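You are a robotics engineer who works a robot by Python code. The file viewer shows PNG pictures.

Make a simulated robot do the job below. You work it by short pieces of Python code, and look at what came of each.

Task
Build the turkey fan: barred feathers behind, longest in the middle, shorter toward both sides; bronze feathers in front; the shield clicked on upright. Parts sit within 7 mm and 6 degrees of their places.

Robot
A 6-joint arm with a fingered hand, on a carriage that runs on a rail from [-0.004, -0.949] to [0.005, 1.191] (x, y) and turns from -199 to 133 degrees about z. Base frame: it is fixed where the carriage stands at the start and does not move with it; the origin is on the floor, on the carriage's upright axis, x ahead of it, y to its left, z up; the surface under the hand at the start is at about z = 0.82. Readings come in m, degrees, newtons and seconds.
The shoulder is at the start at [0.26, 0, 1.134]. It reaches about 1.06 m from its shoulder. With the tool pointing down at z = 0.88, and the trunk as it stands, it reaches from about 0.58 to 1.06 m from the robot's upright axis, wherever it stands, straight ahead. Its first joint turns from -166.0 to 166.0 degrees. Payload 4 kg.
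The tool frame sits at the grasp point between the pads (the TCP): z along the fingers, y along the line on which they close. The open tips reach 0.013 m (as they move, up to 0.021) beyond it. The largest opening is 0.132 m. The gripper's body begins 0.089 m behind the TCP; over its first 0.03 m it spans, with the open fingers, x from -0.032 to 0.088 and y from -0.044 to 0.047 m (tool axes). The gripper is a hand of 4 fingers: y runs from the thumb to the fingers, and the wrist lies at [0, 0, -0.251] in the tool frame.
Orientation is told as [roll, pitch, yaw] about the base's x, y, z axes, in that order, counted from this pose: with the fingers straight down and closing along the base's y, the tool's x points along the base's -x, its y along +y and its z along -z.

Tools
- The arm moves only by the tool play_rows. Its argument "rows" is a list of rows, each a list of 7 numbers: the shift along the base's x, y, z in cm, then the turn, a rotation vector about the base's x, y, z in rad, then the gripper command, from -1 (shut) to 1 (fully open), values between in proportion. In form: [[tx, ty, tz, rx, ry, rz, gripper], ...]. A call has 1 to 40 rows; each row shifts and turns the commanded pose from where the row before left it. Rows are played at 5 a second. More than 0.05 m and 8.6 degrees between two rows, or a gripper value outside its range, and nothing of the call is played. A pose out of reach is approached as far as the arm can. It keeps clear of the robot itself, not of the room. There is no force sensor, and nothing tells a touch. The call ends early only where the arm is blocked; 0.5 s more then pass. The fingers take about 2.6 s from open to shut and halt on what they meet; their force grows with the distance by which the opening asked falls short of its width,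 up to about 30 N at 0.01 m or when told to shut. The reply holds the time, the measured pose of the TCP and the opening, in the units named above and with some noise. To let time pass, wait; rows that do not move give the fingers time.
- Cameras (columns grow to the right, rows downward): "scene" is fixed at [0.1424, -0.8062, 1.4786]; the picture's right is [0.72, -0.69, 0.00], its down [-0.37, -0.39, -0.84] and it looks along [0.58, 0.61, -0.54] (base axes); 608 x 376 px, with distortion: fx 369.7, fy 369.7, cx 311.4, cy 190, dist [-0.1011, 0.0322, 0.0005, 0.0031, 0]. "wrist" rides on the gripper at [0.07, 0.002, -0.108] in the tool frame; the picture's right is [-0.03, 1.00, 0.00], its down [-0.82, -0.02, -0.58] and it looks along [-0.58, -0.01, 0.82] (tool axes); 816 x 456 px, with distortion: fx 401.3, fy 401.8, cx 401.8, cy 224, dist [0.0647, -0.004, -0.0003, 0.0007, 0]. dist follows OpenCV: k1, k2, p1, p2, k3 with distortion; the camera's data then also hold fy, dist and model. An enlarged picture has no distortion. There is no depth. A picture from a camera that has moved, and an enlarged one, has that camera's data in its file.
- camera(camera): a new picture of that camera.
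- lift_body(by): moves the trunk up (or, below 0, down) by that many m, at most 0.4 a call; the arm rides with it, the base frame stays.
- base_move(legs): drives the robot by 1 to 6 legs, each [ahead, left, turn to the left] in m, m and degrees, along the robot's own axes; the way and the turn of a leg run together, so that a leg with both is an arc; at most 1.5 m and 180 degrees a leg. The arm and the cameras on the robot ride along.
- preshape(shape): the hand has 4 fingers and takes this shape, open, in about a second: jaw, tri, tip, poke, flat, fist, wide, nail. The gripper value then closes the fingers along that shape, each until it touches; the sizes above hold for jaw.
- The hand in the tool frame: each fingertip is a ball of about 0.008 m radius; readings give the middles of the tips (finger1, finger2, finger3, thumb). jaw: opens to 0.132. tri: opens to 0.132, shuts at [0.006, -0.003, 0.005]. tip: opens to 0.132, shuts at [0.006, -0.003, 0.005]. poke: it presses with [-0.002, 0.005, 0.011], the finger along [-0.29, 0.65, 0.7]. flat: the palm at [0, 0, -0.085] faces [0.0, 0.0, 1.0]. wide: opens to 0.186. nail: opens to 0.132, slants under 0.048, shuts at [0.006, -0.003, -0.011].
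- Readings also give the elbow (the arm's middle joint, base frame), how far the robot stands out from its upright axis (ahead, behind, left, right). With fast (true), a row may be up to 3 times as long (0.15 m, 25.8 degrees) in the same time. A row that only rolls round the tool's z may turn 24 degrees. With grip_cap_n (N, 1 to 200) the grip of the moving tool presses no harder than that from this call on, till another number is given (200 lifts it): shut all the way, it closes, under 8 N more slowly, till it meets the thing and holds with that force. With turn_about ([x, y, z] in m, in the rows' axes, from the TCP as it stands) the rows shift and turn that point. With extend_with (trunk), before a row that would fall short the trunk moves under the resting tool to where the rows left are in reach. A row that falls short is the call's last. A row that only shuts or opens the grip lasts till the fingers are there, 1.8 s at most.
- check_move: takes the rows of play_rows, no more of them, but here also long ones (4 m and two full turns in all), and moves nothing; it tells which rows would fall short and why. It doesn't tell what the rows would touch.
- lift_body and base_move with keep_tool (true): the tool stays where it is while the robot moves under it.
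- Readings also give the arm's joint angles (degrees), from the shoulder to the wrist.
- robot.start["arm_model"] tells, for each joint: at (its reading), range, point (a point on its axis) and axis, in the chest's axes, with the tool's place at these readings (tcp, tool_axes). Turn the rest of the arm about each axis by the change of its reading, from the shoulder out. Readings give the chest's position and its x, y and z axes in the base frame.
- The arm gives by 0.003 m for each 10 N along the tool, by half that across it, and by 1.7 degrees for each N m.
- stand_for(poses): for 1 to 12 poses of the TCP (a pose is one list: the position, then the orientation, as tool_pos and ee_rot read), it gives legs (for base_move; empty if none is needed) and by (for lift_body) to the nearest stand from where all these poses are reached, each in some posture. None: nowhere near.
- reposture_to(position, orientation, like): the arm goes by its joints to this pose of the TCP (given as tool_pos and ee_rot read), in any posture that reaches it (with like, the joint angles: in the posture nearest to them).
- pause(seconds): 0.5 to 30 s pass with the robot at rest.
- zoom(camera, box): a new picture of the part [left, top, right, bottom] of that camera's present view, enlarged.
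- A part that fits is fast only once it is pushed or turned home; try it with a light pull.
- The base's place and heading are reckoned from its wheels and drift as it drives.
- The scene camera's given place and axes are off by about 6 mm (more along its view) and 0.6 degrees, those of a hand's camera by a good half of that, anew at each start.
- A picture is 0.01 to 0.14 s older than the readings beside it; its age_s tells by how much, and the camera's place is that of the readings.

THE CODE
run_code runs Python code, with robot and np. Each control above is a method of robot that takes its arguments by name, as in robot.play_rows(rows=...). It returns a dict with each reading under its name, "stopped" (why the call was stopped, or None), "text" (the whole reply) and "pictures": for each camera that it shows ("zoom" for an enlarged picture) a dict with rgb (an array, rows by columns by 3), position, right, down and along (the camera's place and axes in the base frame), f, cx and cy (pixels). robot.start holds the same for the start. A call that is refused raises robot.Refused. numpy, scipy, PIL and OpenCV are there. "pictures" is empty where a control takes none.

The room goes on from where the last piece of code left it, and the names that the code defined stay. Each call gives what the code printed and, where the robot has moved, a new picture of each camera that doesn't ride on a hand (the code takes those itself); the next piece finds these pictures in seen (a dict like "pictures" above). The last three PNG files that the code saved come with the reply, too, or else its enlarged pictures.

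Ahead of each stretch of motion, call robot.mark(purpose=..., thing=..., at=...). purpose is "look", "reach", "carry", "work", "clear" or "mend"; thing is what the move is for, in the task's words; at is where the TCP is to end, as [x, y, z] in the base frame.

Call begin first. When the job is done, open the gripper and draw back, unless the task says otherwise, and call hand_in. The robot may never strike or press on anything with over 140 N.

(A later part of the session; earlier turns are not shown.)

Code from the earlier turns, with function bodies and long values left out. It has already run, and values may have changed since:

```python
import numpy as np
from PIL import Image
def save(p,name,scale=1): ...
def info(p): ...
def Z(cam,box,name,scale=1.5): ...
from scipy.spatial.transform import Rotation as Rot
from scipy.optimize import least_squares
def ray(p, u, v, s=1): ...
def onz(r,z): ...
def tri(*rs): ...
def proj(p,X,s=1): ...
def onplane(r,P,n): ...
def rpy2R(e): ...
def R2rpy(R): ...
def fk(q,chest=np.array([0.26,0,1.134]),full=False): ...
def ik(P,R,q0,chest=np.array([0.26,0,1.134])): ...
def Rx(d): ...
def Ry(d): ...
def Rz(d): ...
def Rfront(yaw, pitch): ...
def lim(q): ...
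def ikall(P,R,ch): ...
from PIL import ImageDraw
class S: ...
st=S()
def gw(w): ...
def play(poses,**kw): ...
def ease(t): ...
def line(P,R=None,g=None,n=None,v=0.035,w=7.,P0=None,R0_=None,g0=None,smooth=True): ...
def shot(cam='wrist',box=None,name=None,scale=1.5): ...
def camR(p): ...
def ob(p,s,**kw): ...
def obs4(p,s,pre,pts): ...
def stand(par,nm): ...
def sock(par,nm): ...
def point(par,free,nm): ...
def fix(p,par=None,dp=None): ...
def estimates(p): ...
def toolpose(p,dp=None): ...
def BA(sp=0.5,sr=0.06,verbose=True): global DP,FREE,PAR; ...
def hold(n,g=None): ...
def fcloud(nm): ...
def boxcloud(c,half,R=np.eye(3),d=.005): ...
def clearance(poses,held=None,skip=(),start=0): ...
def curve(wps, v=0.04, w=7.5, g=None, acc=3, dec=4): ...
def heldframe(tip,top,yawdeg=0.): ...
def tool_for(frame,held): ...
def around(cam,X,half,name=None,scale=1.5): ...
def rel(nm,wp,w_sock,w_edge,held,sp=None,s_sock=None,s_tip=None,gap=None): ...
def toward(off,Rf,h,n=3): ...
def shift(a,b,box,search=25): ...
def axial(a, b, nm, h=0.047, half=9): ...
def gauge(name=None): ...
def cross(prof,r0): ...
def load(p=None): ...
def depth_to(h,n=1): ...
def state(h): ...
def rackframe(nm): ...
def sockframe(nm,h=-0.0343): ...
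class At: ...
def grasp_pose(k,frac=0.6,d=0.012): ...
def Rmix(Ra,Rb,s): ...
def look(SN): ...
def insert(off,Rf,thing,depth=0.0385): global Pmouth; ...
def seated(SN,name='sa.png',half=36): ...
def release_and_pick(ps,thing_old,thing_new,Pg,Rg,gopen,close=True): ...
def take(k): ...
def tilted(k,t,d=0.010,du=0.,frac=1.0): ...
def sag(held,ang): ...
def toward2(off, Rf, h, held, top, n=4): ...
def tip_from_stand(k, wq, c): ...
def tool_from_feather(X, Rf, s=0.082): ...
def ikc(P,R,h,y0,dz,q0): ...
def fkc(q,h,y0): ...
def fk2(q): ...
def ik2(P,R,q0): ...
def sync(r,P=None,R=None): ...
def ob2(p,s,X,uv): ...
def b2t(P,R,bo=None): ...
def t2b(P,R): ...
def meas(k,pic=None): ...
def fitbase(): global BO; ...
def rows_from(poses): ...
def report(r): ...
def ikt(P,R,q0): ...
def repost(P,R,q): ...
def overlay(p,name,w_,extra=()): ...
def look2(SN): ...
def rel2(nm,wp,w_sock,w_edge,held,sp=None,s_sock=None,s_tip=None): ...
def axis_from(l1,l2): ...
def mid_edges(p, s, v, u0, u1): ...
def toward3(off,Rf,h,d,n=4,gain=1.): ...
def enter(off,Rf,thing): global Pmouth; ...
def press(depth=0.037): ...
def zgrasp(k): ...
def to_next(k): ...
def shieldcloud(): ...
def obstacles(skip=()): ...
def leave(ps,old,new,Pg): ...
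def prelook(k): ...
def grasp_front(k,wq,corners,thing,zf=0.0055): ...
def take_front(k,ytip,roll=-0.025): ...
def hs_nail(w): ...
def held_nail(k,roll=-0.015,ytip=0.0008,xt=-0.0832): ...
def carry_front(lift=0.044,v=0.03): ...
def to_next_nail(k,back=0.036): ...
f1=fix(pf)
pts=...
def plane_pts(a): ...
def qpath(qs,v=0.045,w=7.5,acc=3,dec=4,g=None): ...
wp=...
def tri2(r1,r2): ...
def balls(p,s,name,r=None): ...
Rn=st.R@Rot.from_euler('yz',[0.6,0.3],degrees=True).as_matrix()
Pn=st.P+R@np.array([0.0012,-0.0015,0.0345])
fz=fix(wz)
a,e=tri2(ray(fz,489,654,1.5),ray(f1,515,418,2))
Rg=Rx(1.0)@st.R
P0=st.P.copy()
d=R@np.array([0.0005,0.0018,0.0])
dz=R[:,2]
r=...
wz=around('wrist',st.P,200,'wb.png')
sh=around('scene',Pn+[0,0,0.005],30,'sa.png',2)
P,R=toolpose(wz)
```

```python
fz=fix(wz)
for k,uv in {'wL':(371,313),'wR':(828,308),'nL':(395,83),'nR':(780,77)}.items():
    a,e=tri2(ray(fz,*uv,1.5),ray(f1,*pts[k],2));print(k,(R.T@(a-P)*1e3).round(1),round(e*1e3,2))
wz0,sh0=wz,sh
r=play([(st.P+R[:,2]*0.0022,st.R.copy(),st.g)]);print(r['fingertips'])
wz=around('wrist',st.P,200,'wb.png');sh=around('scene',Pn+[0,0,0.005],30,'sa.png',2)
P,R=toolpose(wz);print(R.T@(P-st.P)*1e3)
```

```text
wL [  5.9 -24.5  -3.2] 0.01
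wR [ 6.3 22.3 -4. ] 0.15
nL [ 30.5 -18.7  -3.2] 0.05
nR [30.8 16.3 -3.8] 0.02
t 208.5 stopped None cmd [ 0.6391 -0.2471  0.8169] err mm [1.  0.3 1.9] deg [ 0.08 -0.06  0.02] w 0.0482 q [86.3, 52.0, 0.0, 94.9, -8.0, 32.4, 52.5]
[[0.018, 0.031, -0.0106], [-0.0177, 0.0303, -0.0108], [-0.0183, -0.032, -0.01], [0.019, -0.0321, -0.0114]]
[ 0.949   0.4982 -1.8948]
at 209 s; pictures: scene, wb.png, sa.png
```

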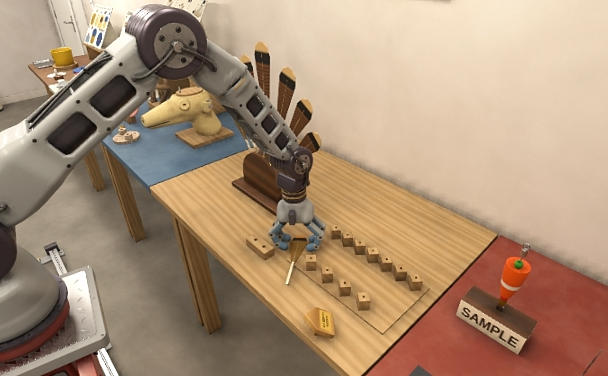

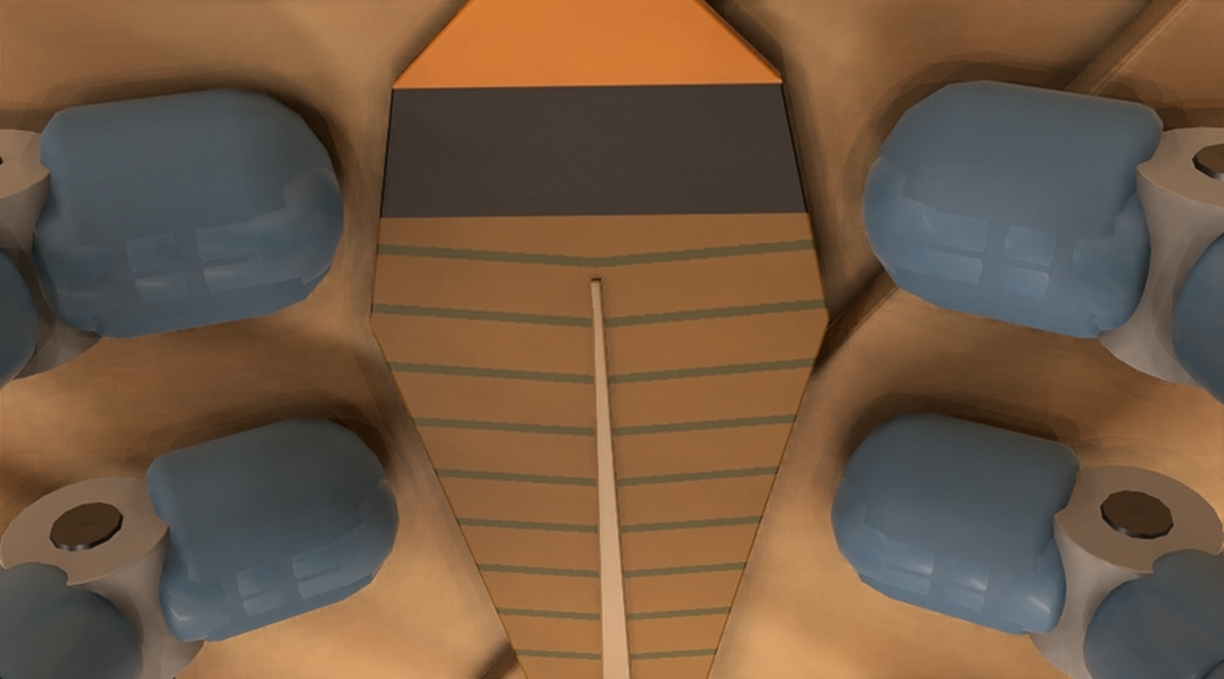

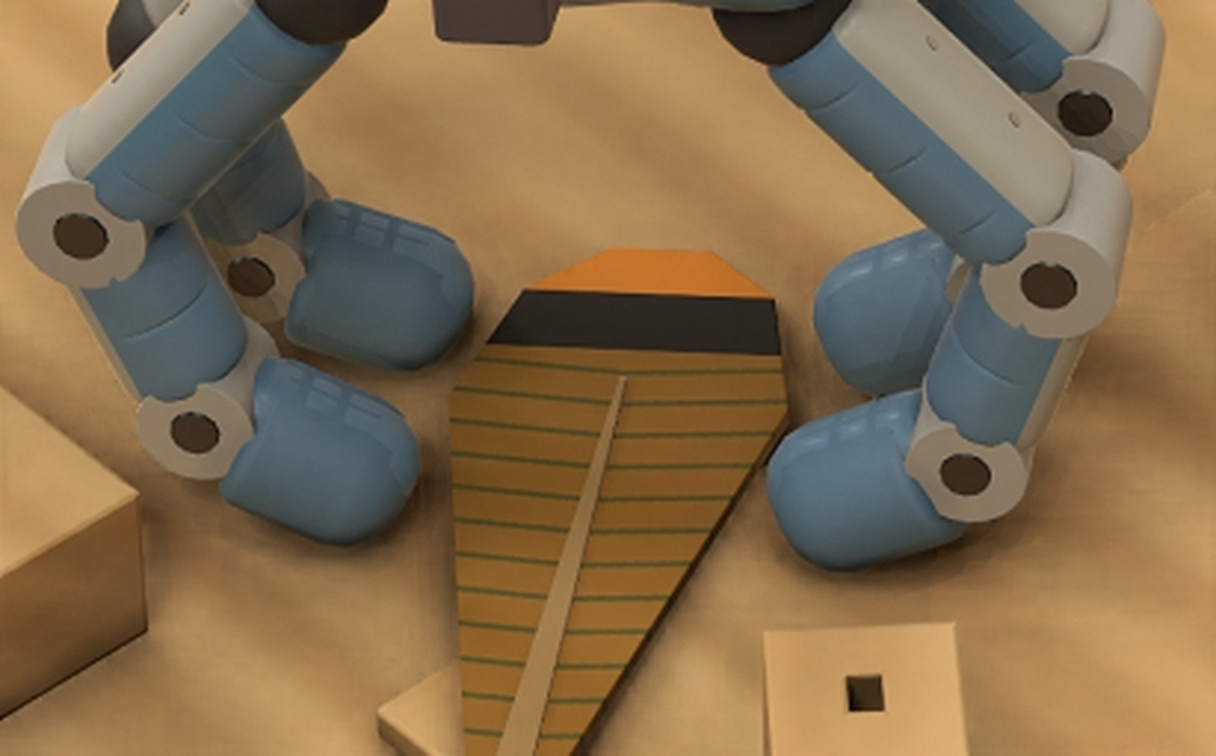

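```python
r=play(hold(5,-1.),grip_cap_n=5);print(r['fingertips'],r['width'])
wz=around('wrist',st.P,200,'wb.png');sh=around('scene',Pn+[0,0,0.005],30,'sa.png',2);wf=shot('wrist',None,'wa.png',1.5)
P,R=toolpose(wz);print(R.T@(P-st.P)*1e3)
```

```text
t 210.3 stopped None cmd [ 0.6391 -0.2471  0.8169] err mm [ 0.9 -0.3  1.8] deg [ 0.12 -0.06 -0.04] w 0.0325 q [86.4, 52.0, 0.0, 94.9, -7.9, 32.4, 52.4]
[[0.0173, 0.0236, -0.0107], [-0.0182, 0.0226, -0.0106], [-0.0184, -0.0236, -0.0106], [0.0186, -0.0255, -0.0106]] 0.0325
[ 0.4902  0.9241 -1.8147]
at 210 s; pictures: scene, wb.png, sa.png, wa.png
```

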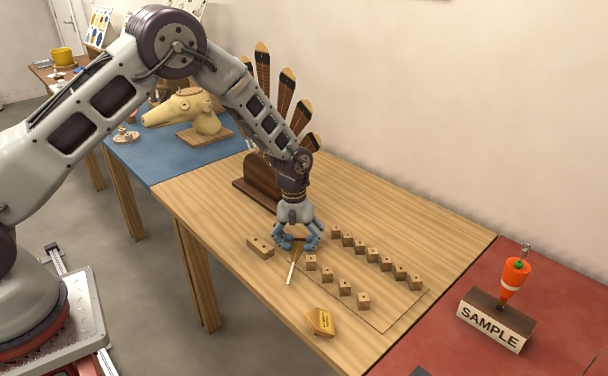

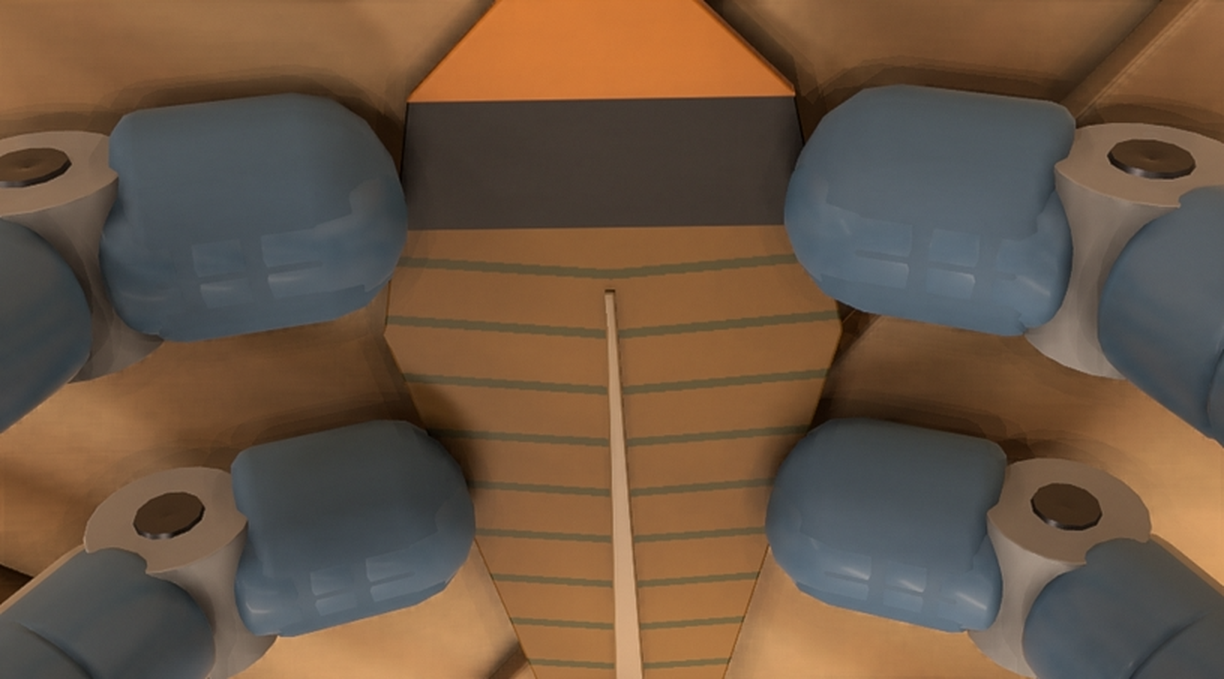

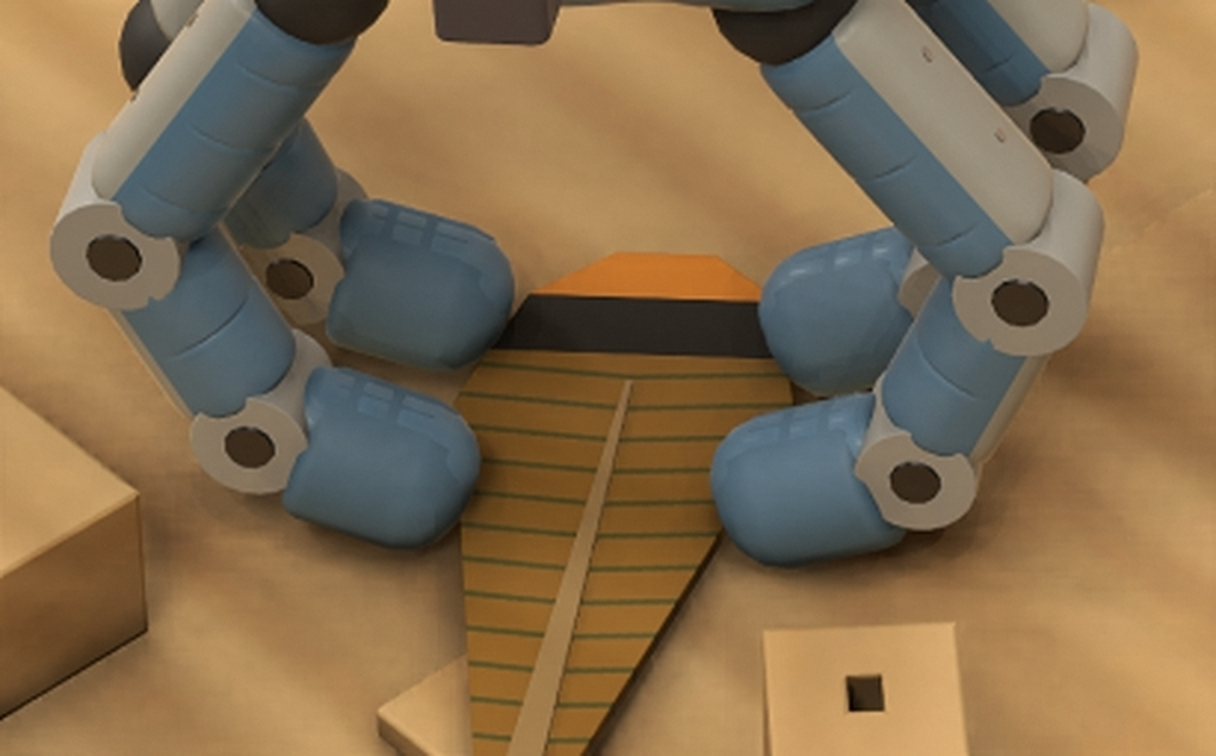

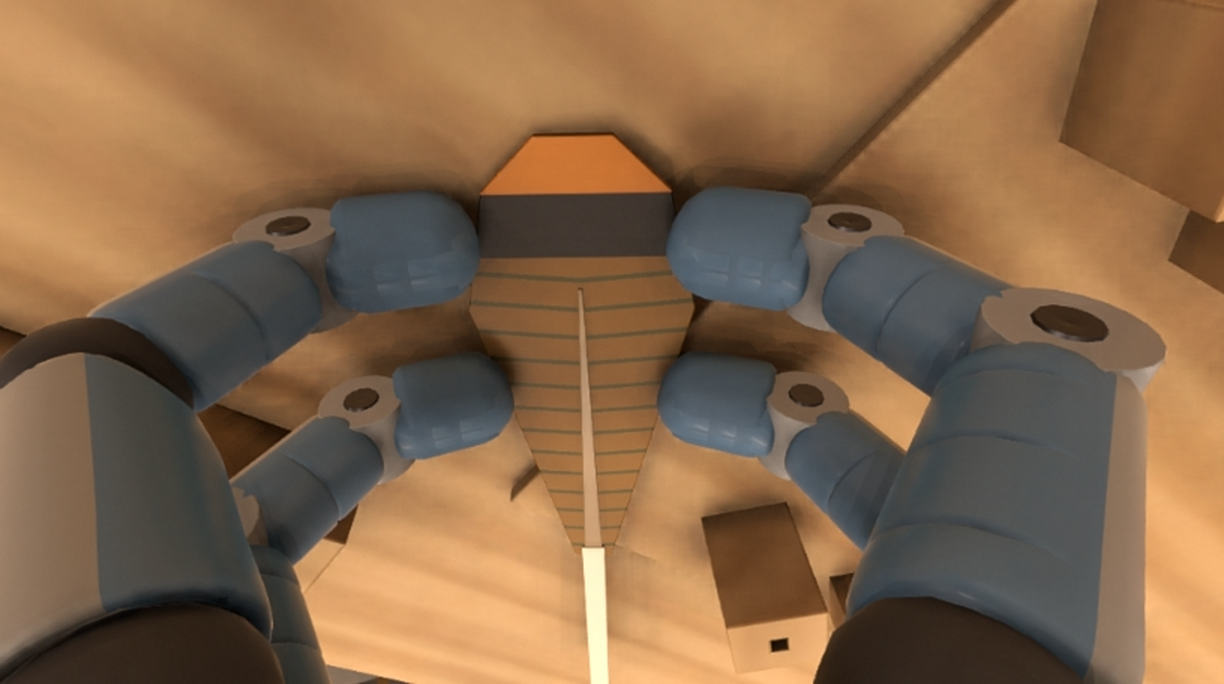

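```python
robot.mark(purpose='mend',thing='fallen bronze feather',at=(st.P+[0,0,0.027]).tolist())
P0=st.P.copy();Rr=st.R.copy()
r=play([(P0+[0,0,h],Rr,-1.) for h in (0.004,0.011,0.019,0.027)]);print(r['fingertips'],r['width'])
wz=around('wrist',st.P,200,'wb.png');sh=around('scene',np.array([0.595,-0.28,0.85]),50,'sa.png',2);wf=shot('wrist',None,'wa.png',1.5)
```

```text
t 211.6 stopped None cmd [ 0.6391 -0.2471  0.8439] err mm [ 0.5  0.2 -0.3] deg [ 0.16 -0.02 -0.04] w 0.0323 q [86.4, 49.4, 0.0, 95.4, -7.4, 34.5, 51.8]
[[0.0173, 0.0236, -0.0107], [-0.0182, 0.0226, -0.0106], [-0.0184, -0.0236, -0.0106], [0.0186, -0.0255, -0.0106]] 0.0323
at 212 s; pictures: scene, wb.png, sa.png, wa.png
```

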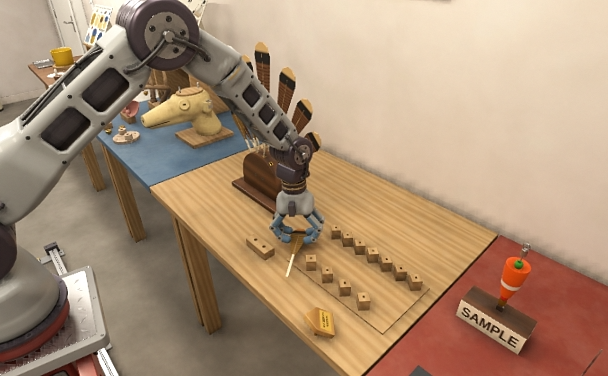

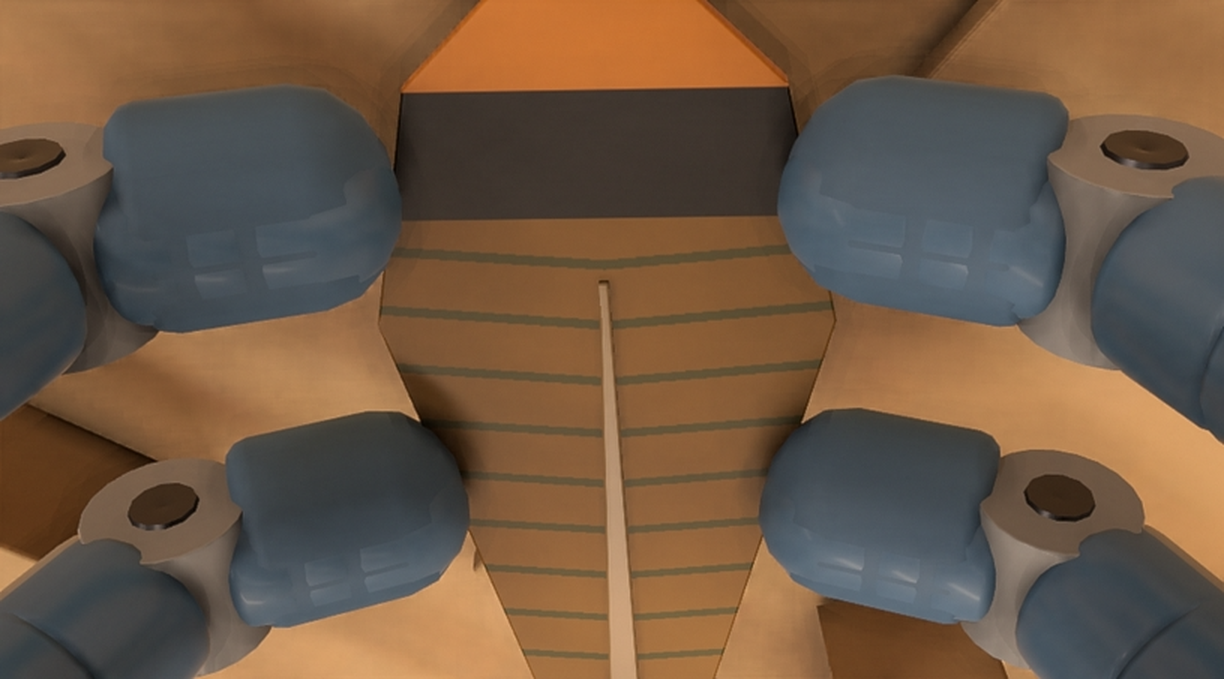

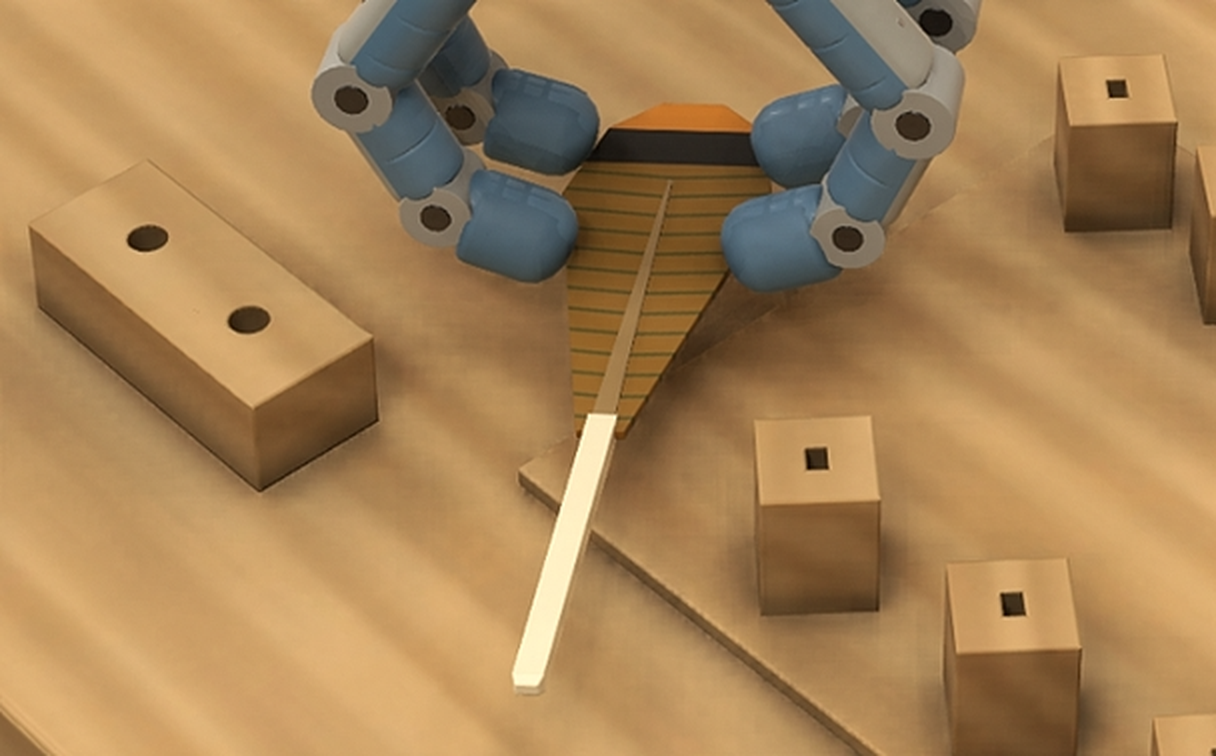

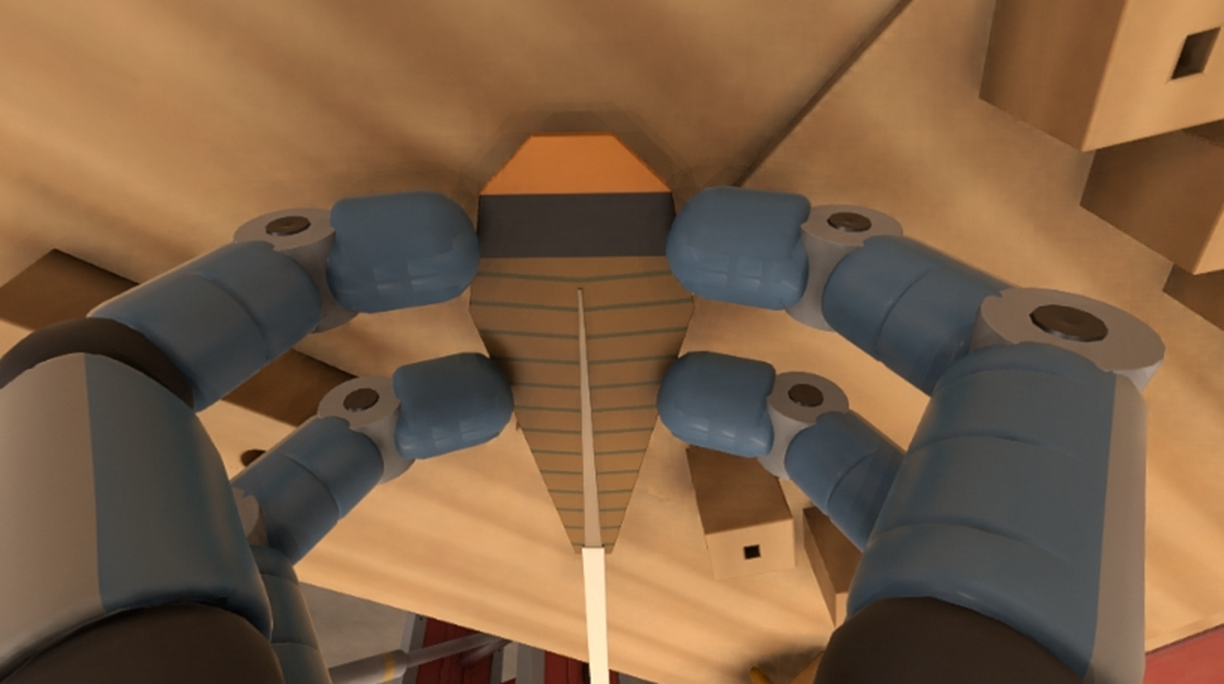

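```python
ff=fix(wf);fs=fix(sh);P,R=toolpose(wf);TT={}
for k,a,b in [('qtop',(593.5,548),(602,414)),('footL',(575,551),(576,434)),('footR',(611,550),(627,436)),('tL',(531,135),(661,103)),('tR',(611,134),(724,105)),('nL',(480,195),(611,127)),('rach',(580,289),(670,181))]:
    X,e=tri2(ray(ff,*a,1.5),ray(fs,*b,2));TT[k]=R.T@(X-P);print(k,(TT[k]*1e3).round(1),round(e*1e3,2))
# tip: scene ray against the plane through the wrist camera and the quill's centre line
o=ff['position'];nq=np.cross(ray(ff,593.5,548,1.5)[1],ray(ff,598.5,683,1.5)[1]);nq/=np.linalg.norm(nq)
print('plane normal in tool',R.T@nq,'scene ray in tool',R.T@ray(fs,527,686,2)[1])
for x in (-0.149,-0.151,-0.153):
    X=onplane(ray(fs,527,686,2),P+R@[x,0,0],R[:,0]);print(x,(R.T@(X-P)*1e3).round(1),round((X-o)@nq*1e3,2))
```

```text
qtop [-72.    0.5  -7.9] 0.17
footL [-76.2  -4.8  -5.9] 0.46
footR [-75.9   5.3  -5.8] 0.74
tL [39.9 -7.8 -3.8] 0.46
tR [40.  6. -4.] 0.06
nL [ 29.4 -18.   -4.4] 0.35
rach [ 9.7 -0.4 -5.2] 0.24
plane normal in tool [-0.0005 -0.999  -0.0456] scene ray in tool [ 0.7046 -0.2066  0.6789]
-0.149 [-149.     0.9   -6.4] -0.4
-0.151 [-151.     1.5   -8.3] -0.9
-0.153 [-153.     2.1  -10.2] -1.39
at 212 s; pictures: none, as the robot has not moved
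```

```python
SN='F_0'
s=np.array([1,-0.008,0.0155]);s/=np.linalg.norm(s);n=np.array([0,0,-1.]);n-=s*(n@s);n/=np.linalg.norm(n)
held=('Z1',np.array([-0.1492,0.0006,-0.0057]),np.stack([np.cross(n,s),n,s],1))
Pt,Rt=tool_for(sockframe(SN,0.008),held);ax=sockframe(SN)[1][:,2]
Pv=Pt+[-0.018,0,0]
qt=ikt(Pv,Rt,[72,38,0,123,10,-71,120])[0];qe=ikt(Pv+[-0.022,-0.02,0.006],Rt,qt)[0];print(Pt,qt,qe)
q0=ikt(st.P,st.R,st.last['joint angles'])[0]
q1=ikt(st.P+[0,0,0.04],st.R,q0)[0]
qs=[q0,q1,[86,32,0,109,0,8,68],[85,28,0,114,0,-8,78],[80,29,0,125,5,-50,105],qt]
best=None
for w_ in np.linspace(5.5,7,16):
    ps,Q=qpath(qs,v=0.03,w=w_,acc=3,dec=5);m=np.abs(Q[:,5]).min()
    if best is None or m-0.05*len(ps)>best[0]: best=(m-0.05*len(ps),ps,Q)
_,ps,Q=best
for (p,R_,g),q in zip(ps,Q): print(p.round(3),(p+R_@held[1]).round(3),q.round(0))
psw=[(p,R_,gw(0.032)) for p,R_,g in ps]
clearance(psw,held);print(robot.check_move(rows=rows_from(ps))['text'][:80])
with At((Pt,Rt,gw(0.032))):
    clearance(line(Pt-ax*0.043,Rt,gw(0.032),4),held);clearance(line(Pt-ax*0.043,Rt,gw(0.047),4),held)
```

```text
[ 0.7222 -0.1264  1.0871] [ 74.7  37.9   0.  129.9   6.1 -78.6 122.1] [ 77.3  35.9   0.  133.8   3.4 -80.5 122.7]
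[ 0.638 -0.247  0.848] [ 0.521 -0.338  0.861] [86. 49.  0. 96. -8. 35. 52.]
[ 0.637 -0.247  0.863] [ 0.52  -0.339  0.876] [86. 48.  0. 96. -7. 37. 52.]
[ 0.64  -0.246  0.886] [ 0.522 -0.338  0.897] [86. 45.  0. 96. -7. 38. 51.]
[ 0.651 -0.243  0.912] [ 0.529 -0.33   0.913] [86. 42.  0. 97. -6. 36. 53.]
[ 0.661 -0.238  0.93 ] [ 0.535 -0.318  0.918] [ 86.  40.   0. 100.  -4.  31.  55.]
[ 0.671 -0.235  0.944] [ 0.541 -0.305  0.918] [ 86.  37.   0. 102.  -3.  25.  58.]
[ 0.679 -0.232  0.957] [ 0.549 -0.294  0.918] [ 86.  36.   0. 104.  -1.  20.  61.]
[ 0.687 -0.231  0.971] [ 0.558 -0.283  0.919] [ 86.  34.   0. 107.  -0.  14.  64.]
[ 0.696 -0.23   0.988] [ 0.569 -0.274  0.922] [ 86.  32.   0. 109.  -0.   8.  68.]
[ 0.705 -0.229  1.01 ] [ 0.584 -0.265  0.931] [ 86.  30.   0. 111.   0.   3.  71.]
[ 0.714 -0.225  1.032] [ 0.6   -0.254  0.94 ] [ 85.  29.   0. 113.   0.  -3.  75.]
[ 0.721 -0.219  1.044] [ 0.615 -0.239  0.94 ] [ 85.  28.   0. 114.   0. -10.  79.]
[ 0.726 -0.213  1.051] [ 0.629 -0.222  0.937] [ 84.  28.   0. 116.   0. -16.  83.]
[ 0.728 -0.207  1.058] [ 0.641 -0.205  0.937] [ 84.  28.   0. 118.   1. -23.  88.]
[ 0.73  -0.201  1.067] [ 0.654 -0.187  0.939] [ 83.  28.   0. 120.   2. -29.  92.]
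[ 0.731 -0.194  1.077] [ 0.666 -0.169  0.944] [ 82.  28.   0. 122.   3. -36.  96.]
[ 0.73  -0.187  1.088] [ 0.678 -0.152  0.953] [ 81.  29.   0. 123.   4. -42. 100.]
[ 0.729 -0.18   1.101] [ 0.69  -0.134  0.964] [ 80.  29.   0. 125.   5. -49. 104.]
[ 0.726 -0.169  1.109] [ 0.699 -0.114  0.973] [ 79.  30.   0. 126.   5. -56. 109.]
[ 0.72  -0.156  1.105] [ 0.704 -0.091  0.971] [ 78.  32.   0. 128.   6. -64. 114.]
[ 0.714 -0.143  1.097] [ 0.704 -0.071  0.967] [ 76.  35.   0. 129.   6. -70. 117.]
[ 0.709 -0.134  1.091] [ 0.703 -0.057  0.964] [ 75.  36.   0. 129.   6. -75. 120.]
[ 0.705 -0.129  1.088] [ 0.701 -0.048  0.962] [ 75.  38.   0. 130.   6. -78. 122.]
[ 0.704 -0.127  1.087] [ 0.701 -0.045  0.962] [ 75.  38.   0. 130.   6. -79. 122.]
24 rows; [(('held', 'B4'), 2, 13), (('hand', 'B4'), 11, 14), (('held', 'mount'), 11, 23), (('hand', 'B5'), 14, 15), (('held', 'B5'), 16, 17), (('hand', 'table'), 21, 0), (('held', 'table'), 21, 0), (('hand', 'block'), 23, 0), (('held', 'stands'), 25, 0), (('hand', 'Z3'), 35, 23), (('held', 'Z3'), 36, 23), (('held', 'block'), 39, 0), (('hand', 'stands'), 39, 0)]
every row is in reach
fingertips at the last pose, as now bent (base frame): [[0
4 rows; [(('held', 'mount'), 1, 1), (('hand', 'Z3'), 9, 3), (('held', 'Z3'), 15, 3), (('hand', 'B5'), 31, 0), (('hand', 'B4'), 31, 0), (('held', 'B5'), 32, 3), (('held', 'B4'), 32, 1), (('held', 'B6'), 34, 3), (('hand', 'B6'), 36, 3), (('held', 'Z2'), 36, 3)]
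4 rows; [(('held', 'mount'), 1, 1), (('hand', 'Z3'), 5, 3), (('held', 'Z3'), 15, 3), (('hand', 'B4'), 31, 2), (('hand', 'B5'), 31, 1), (('held', 'B5'), 32, 3), (('held', 'B4'), 32, 1), (('hand', 'B6'), 34, 3), (('held', 'B6'), 34, 3), (('held', 'Z2'), 36, 3)]
at 212 s; pictures: scene
```

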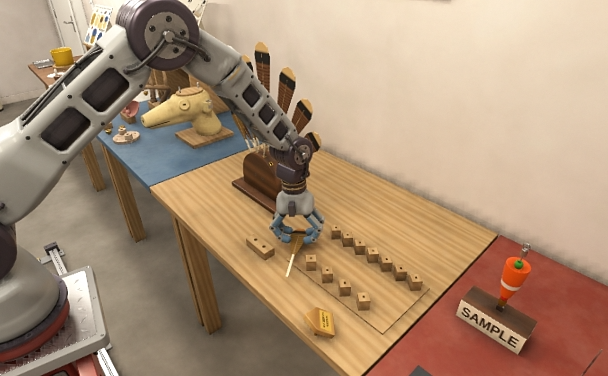

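```python
def qat(P,j5,j6,j7,q=(85,30,115)):
    f=lambda x:b2t(*fk2(np.array([x[0],x[1],0,x[2],j5,j6,j7])))[0]-np.array(P)
    x=least_squares(f,q).x;return np.array([x[0],x[1],0,x[2],j5,j6,j7])
qs=[q0,q1,qat([0.648,-0.232,0.955],0,8,66),qat([0.660,-0.222,0.995],0,-8,77),qat([0.678,-0.175,1.072],4,-52,106),qt]
best=None
for w_ in np.linspace(5.5,7,16):
    ps,Q=qpath(qs,v=0.03,w=w_,acc=3,dec=5);m=np.abs(Q[:,5]).min()
    if best is None or m-0.05*len(ps)>best[0]: best=(m-0.05*len(ps),ps,Q)
_,ps,Q=best
for (p,R_,g),q in zip(ps,Q): print(p.round(3),(p+R_@held[1]).round(3),q.round(0))
psw=[(p,R_,gw(0.032)) for p,R_,g in ps]
clearance(psw,held,start=2);print(robot.check_move(rows=rows_from(ps))['text'][:80])
```

```text
[ 0.638 -0.247  0.848] [ 0.521 -0.339  0.861] [86. 49.  0. 96. -8. 35. 52.]
[ 0.637 -0.247  0.863] [ 0.52  -0.339  0.877] [86. 47.  0. 96. -7. 37. 51.]
[ 0.64  -0.246  0.887] [ 0.522 -0.338  0.898] [86. 45.  0. 96. -7. 38. 51.]
[ 0.647 -0.242  0.912] [ 0.524 -0.328  0.912] [86. 41.  0. 99. -5. 34. 53.]
[ 0.648 -0.237  0.924] [ 0.521 -0.315  0.911] [ 86.  39.   0. 102.  -3.  29.  56.]
[ 0.648 -0.234  0.933] [ 0.517 -0.302  0.907] [ 87.  36.   0. 106.  -2.  22.  59.]
[ 0.647 -0.232  0.941] [ 0.515 -0.29   0.903] [ 87.  34.   0. 110.  -1.  16.  62.]
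[ 0.647 -0.232  0.952] [ 0.516 -0.28   0.901] [ 87.  32.   0. 114.  -0.   9.  65.]
[ 0.651 -0.231  0.969] [ 0.522 -0.271  0.904] [ 86.  30.   0. 117.   0.   3.  69.]
[ 0.656 -0.227  0.986] [ 0.532 -0.258  0.909] [ 86.  28.   0. 119.   0.  -3.  73.]
[ 0.661 -0.221  0.996] [ 0.543 -0.242  0.906] [ 85.  27.   0. 122.   0.  -9.  78.]
[ 0.663 -0.214  1.   ] [ 0.552 -0.224  0.9  ] [ 85.  27.   0. 124.   0. -16.  83.]
[ 0.663 -0.207  1.005] [ 0.56  -0.206  0.896] [ 84.  27.   0. 127.   1. -23.  87.]
[ 0.663 -0.2    1.013] [ 0.57  -0.187  0.897] [ 83.  27.   0. 129.   2. -30.  92.]
[ 0.665 -0.193  1.024] [ 0.583 -0.17   0.901] [ 82.  27.   0. 131.   2. -36.  96.]
[ 0.668 -0.186  1.039] [ 0.599 -0.153  0.911] [ 81.  27.   0. 132.   3. -43. 100.]
[ 0.673 -0.179  1.058] [ 0.617 -0.138  0.926] [ 81.  27.   0. 133.   4. -48. 104.]
[ 0.681 -0.172  1.079] [ 0.638 -0.123  0.945] [ 80.  28.   0. 133.   4. -54. 107.]
[ 0.688 -0.163  1.092] [ 0.658 -0.104  0.958] [ 79.  29.   0. 133.   5. -60. 111.]
[ 0.694 -0.151  1.093] [ 0.675 -0.084  0.961] [ 77.  32.   0. 132.   5. -67. 115.]
[ 0.699 -0.141  1.091] [ 0.687 -0.067  0.961] [ 76.  34.   0. 131.   6. -72. 118.]
[ 0.702 -0.133  1.088] [ 0.695 -0.055  0.961] [ 75.  36.   0. 131.   6. -76. 120.]
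[ 0.703 -0.128  1.087] [ 0.699 -0.048  0.962] [ 75.  38.   0. 130.   6. -78. 122.]
[ 0.704 -0.127  1.087] [ 0.701 -0.045  0.962] [ 75.  38.   0. 130.   6. -79. 122.]
24 rows; [(('held', 'mount'), 11, 23), (('hand', 'B4'), 31, 3), (('held', 'stands'), 34, 2), (('hand', 'Z3'), 35, 23), (('held', 'Z3'), 36, 23), (('hand', 'block'), 39, 2)]
every row is in reach
fingertips at the last pose, as now bent (base frame): [[0
at 212 s; pictures: scene
```

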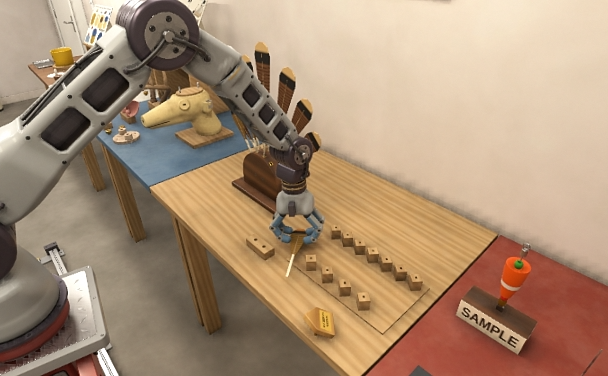

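```python
robot.mark(purpose='carry',thing='fallen bronze feather',at=Pt.tolist())
r=play(ps);print(r['fingertips'],r['width'])
wf=shot('wrist',None,'wb.png',1.5)
wa=shot('wrist',[310,360,482,456],'wa.png',1.5)
sa=around('scene',sockframe(SN,0.004)[0],30,'sa.png',2)
```

```text
t 216.7 stopped None cmd [ 0.704  -0.1269  1.0872] err mm [-0.9  0.   0.5] deg [0.13 0.1  0.21] w 0.0325 q [74.8, 37.7, 0.0, 130.1, 5.8, -78.5, 122.3]
[[0.0173, 0.0236, -0.0107], [-0.0182, 0.0226, -0.0106], [-0.0184, -0.0236, -0.0106], [0.0186, -0.0255, -0.0106]] 0.0325
at 217 s; pictures: scene, wb.png, wa.png, sa.png
```

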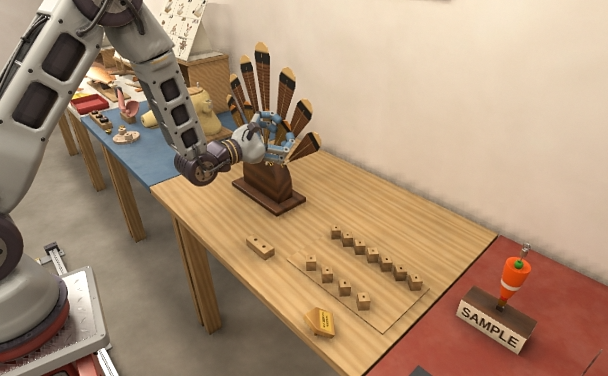

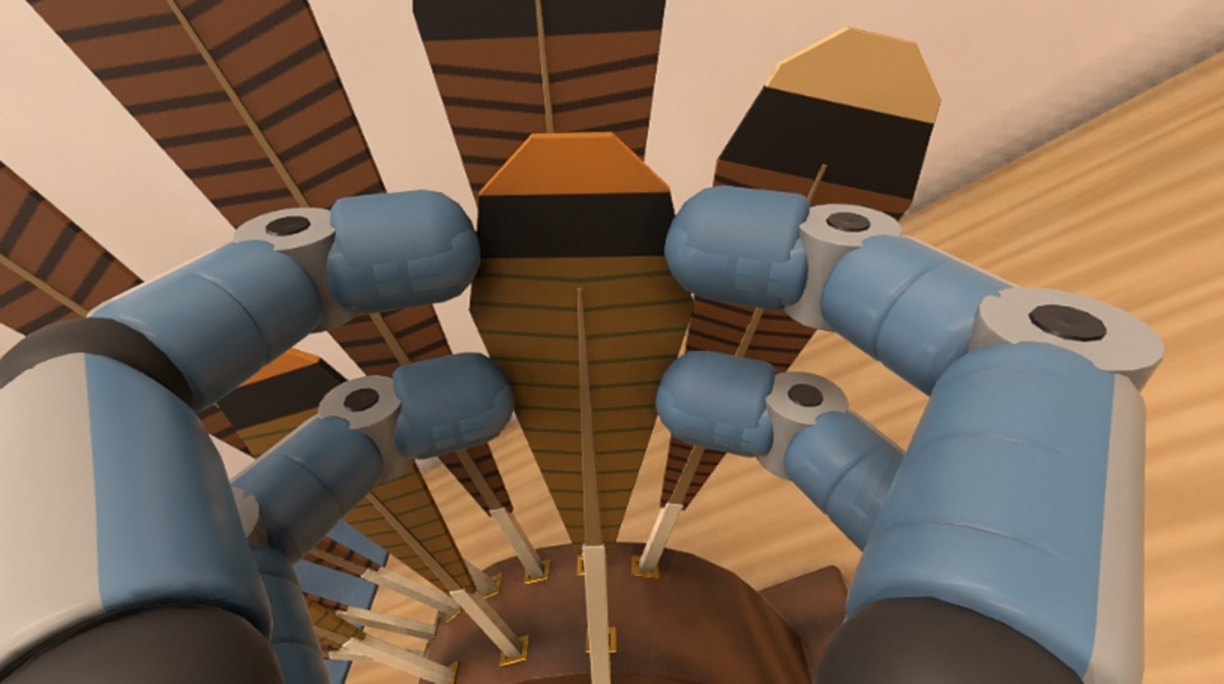

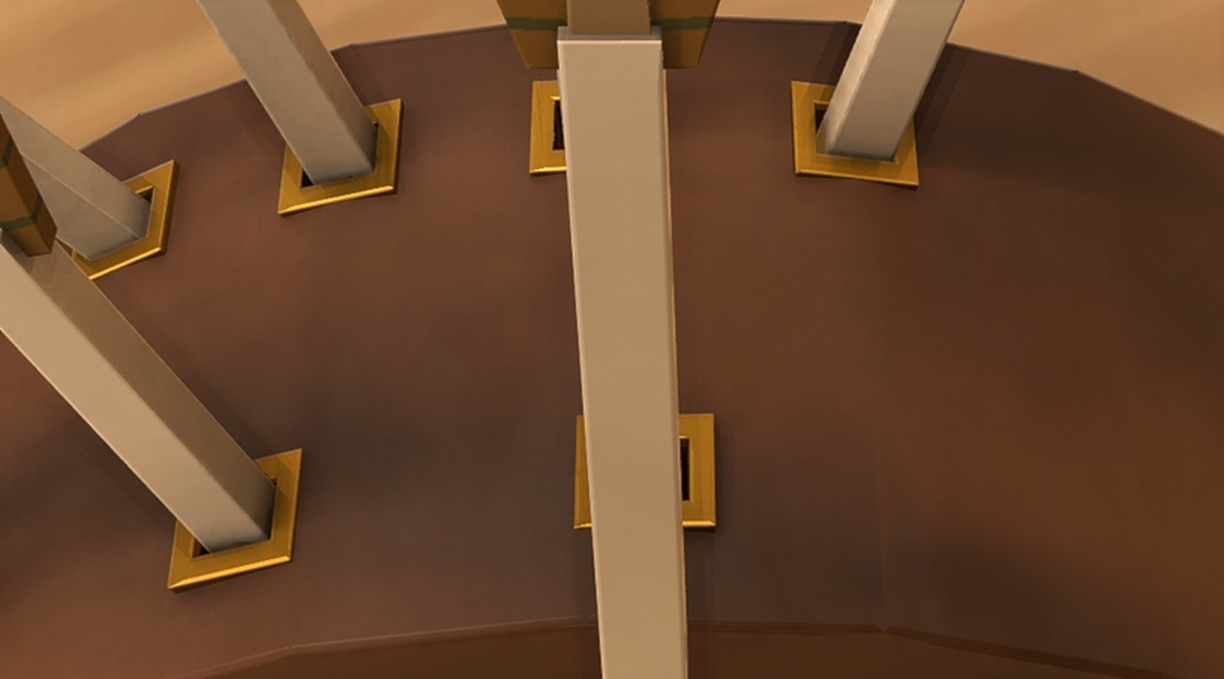

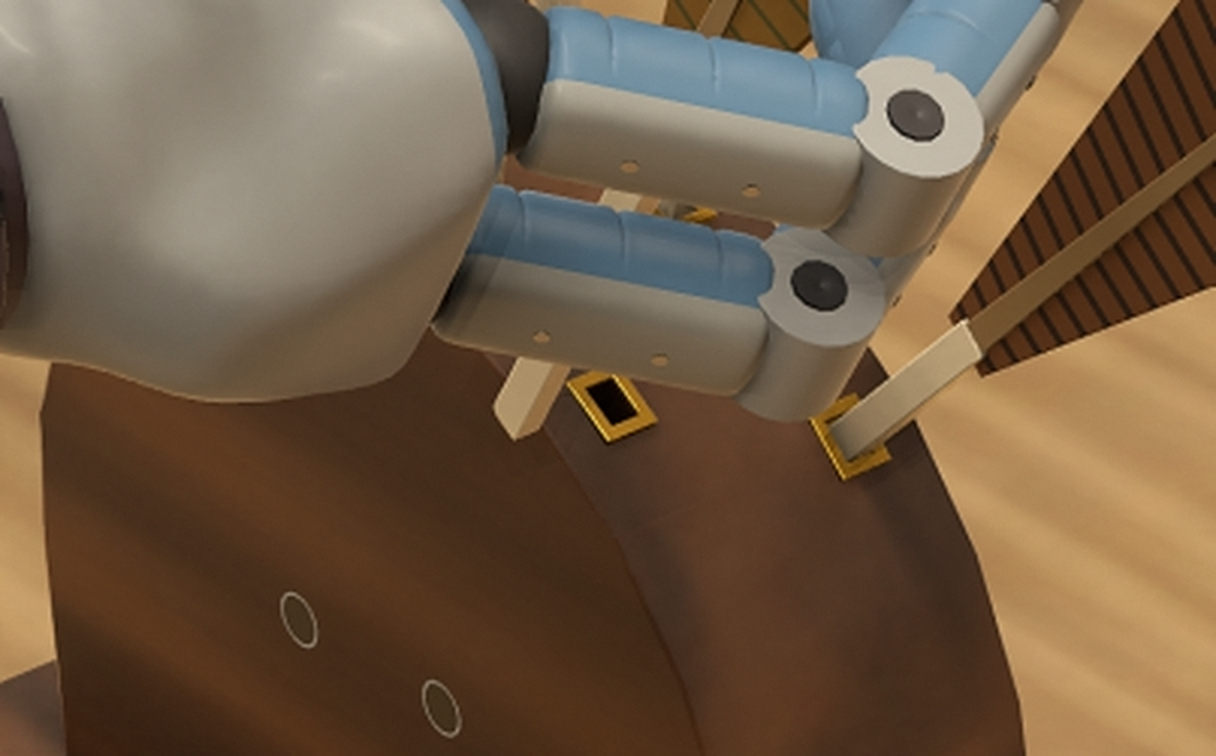

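```python
def rel3(nm,wp,w_line,sp,s_sock,s_tip,w_sock=None,Xs=None):
    Xm,Rf=sockframe(nm,0);fw=fix(wp);fs=fix(sp);P,R=toolpose(wp)
    if w_sock is not None: Xs=onplane(ray(fw,*w_sock,1.5),Xm,Rf[:,2]);print('sock vs model',(Rf.T@(Xs-Xm)*1e3).round(2))
    nq=np.cross(ray(fw,*w_line[0],1.5)[1],ray(fw,*w_line[1],1.5)[1]);nq/=np.linalg.norm(nq)
    d0=np.array(s_tip)-np.array(s_sock);tk=P+R@held[1]
    print('scene resid of socket',(proj(fs,Xs,2)[0]-s_sock).round(1),'kin offset',(Rf.T@(tk-Xs)*1e3).round(2))
    def f(x):
        X=tk+x*1e-3
        return np.r_[(proj(fs,X,2)[0]-proj(fs,Xs,2)[0]-d0)/2.0,(X-fw['position'])@nq*1e3/0.25,x@R[:,0]/0.8]
    s=least_squares(f,np.zeros(3));X=tk+s.x*1e-3
    print('offset u,n,s',(Rf.T@(X-Xs)*1e3).round(2),'resid',s.fun.round(1),'tip in tool',(R.T@(X-P)*1e3).round(1))
    return Rf.T@(X-Xs),Rf,Xs
off,Rf,Xs0=rel3(SN,wa,((609,42),(643.5,678)),sa,(612,403),(514,423),w_sock=(645,470))
P,R=toolpose(wa);print(Rf.T@R@held[2])
```

```text
sock vs model [-0.23  0.91  0.  ]
scene resid of socket [-3.6  2.4] kin offset [ 0.55 18.6   8.74]
offset u,n,s [-0.38 21.05  8.18] resid [-0.3 -0.6 -0.5 -0.7] tip in tool [-149.7    1.5   -8.2]
[[ 1.     -0.0014 -0.0031]
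 [ 0.0014  1.     -0.0032]
 [ 0.0031  0.0032  1.    ]]
at 217 s; pictures: none, as the robot has not moved
```

```python
P0=st.P.copy();Rr=st.R.copy();lat=Rf@np.array([0.0002,-0.0203,0]);dz=Rf[:,2]*(0.0035-0.0083)
robot.mark(purpose='carry',thing='fallen bronze feather',at=(P0+lat+dz).tolist())
r=play([(P0+lat*a+dz*b,Rr,-1.) for a,b in ((0.25,0),(0.65,0.15),(0.93,0.55),(1,0.9),(1,1))])
held=(held[0],np.array([-0.1494,0.001,-0.0072]),held[2])
wa=shot('wrist',[310,360,482,456],'wa.png',1.5)
sa=around('scene',sockframe(SN,0.004)[0],30,'sa.png',2)
```

```text
t 217.9 stopped None cmd [ 0.7244 -0.1242  1.0832] err mm [0.8 1.  0. ] deg [0.1  0.11 0.25] w 0.0325 q [74.6, 39.4, 0.0, 126.3, 6.0, -76.4, 122.0]
at 218 s; pictures: scene, wa.png, sa.png
```

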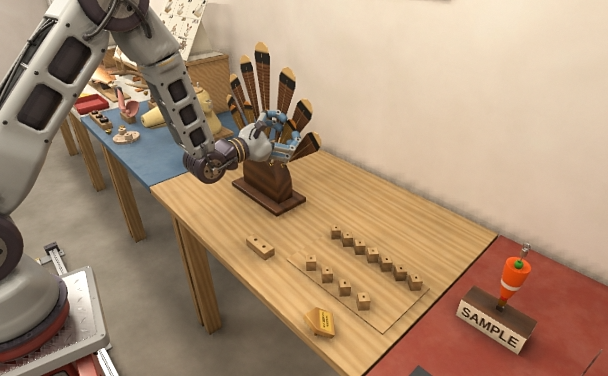

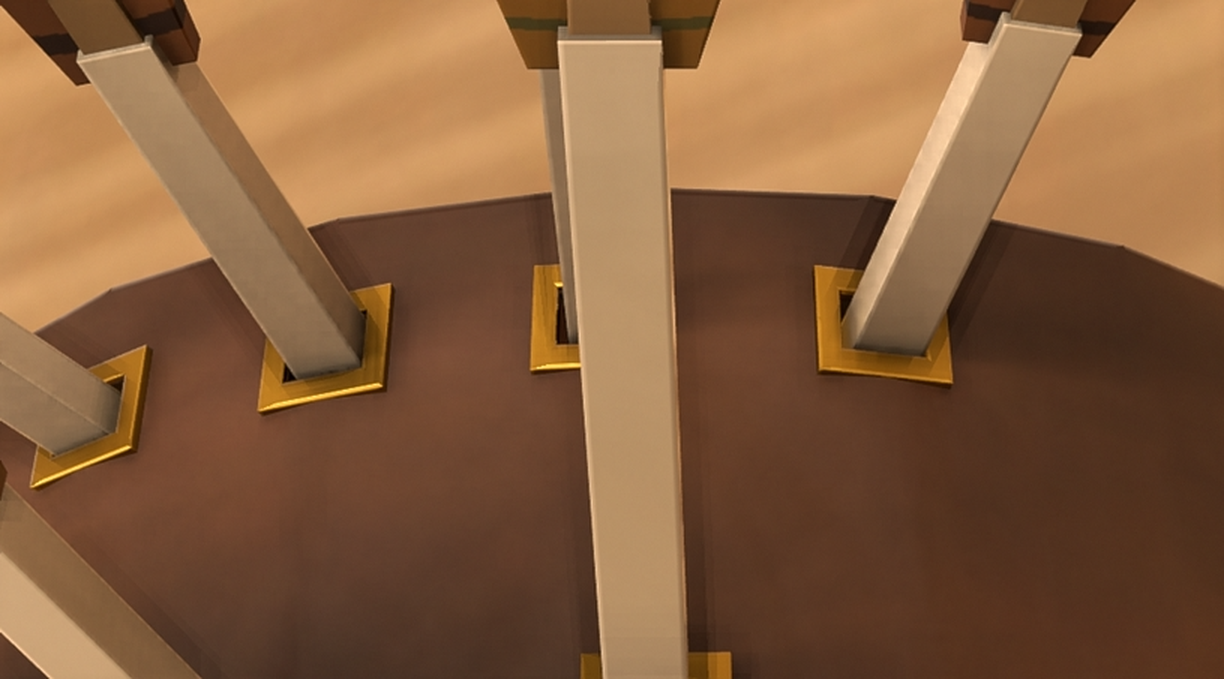

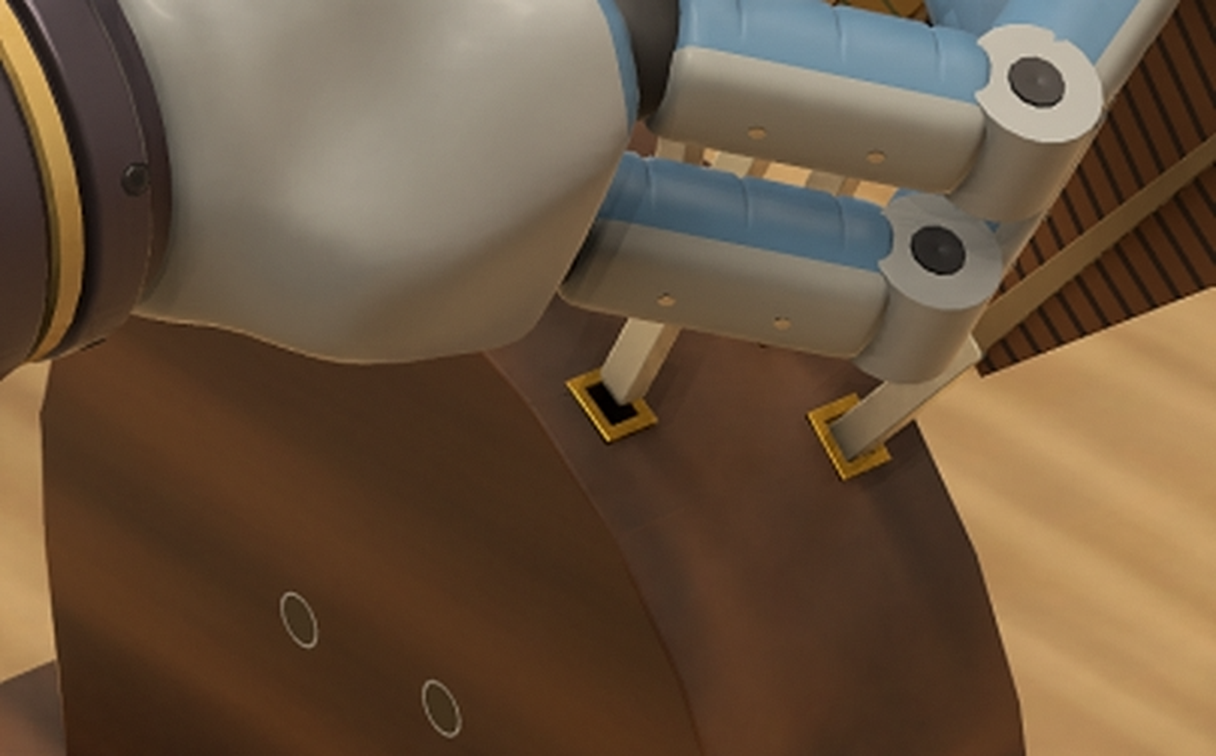

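```python
Xm,Rf=sockframe(SN,0);fw=fix(wa)
a=onplane(ray(fw,581,654,1.5),Xm,Rf[:,2]);b=onplane(ray(fw,731,652,1.5),Xm,Rf[:,2]);print(np.linalg.norm(a-b))
Xs=0.5*(a+b)+Rf[:,1]*0.00455;print((Rf.T@(Xs-Xm)*1e3).round(2),(Rf.T@(Xs0-Xm)*1e3).round(2))
s3=around('scene',sockframe(SN,0.002)[0],14,'sb.png',2)
off,Rf,_=rel3(SN,wa,((609,42),(645,678)),sa,(612,403),(620.5,389),Xs=Xs)
fs=fix(sa);c=proj(fs,Xs,2)[0]
print([(proj(fs,Xs+Rf[:,i]*1e-3,2)[0]-c).round(2) for i in range(3)])
```

```text
0.011285565661215453
[-0.62  0.7  -0.  ] [-0.23  0.91  0.  ]
scene resid of socket [-0.9  4. ] kin offset [ 1.2  -1.63  2.8 ]
offset u,n,s [ 0.62 -1.02  2.43] resid [-0.2 -0.4 -0.4 -0.4] tip in tool [-149.8    1.6   -7.8]
[array([-3.8 , -5.34]), array([-5.45,  2.25]), array([ 2.02, -3.78])]
at 218 s; pictures: sb.png
```

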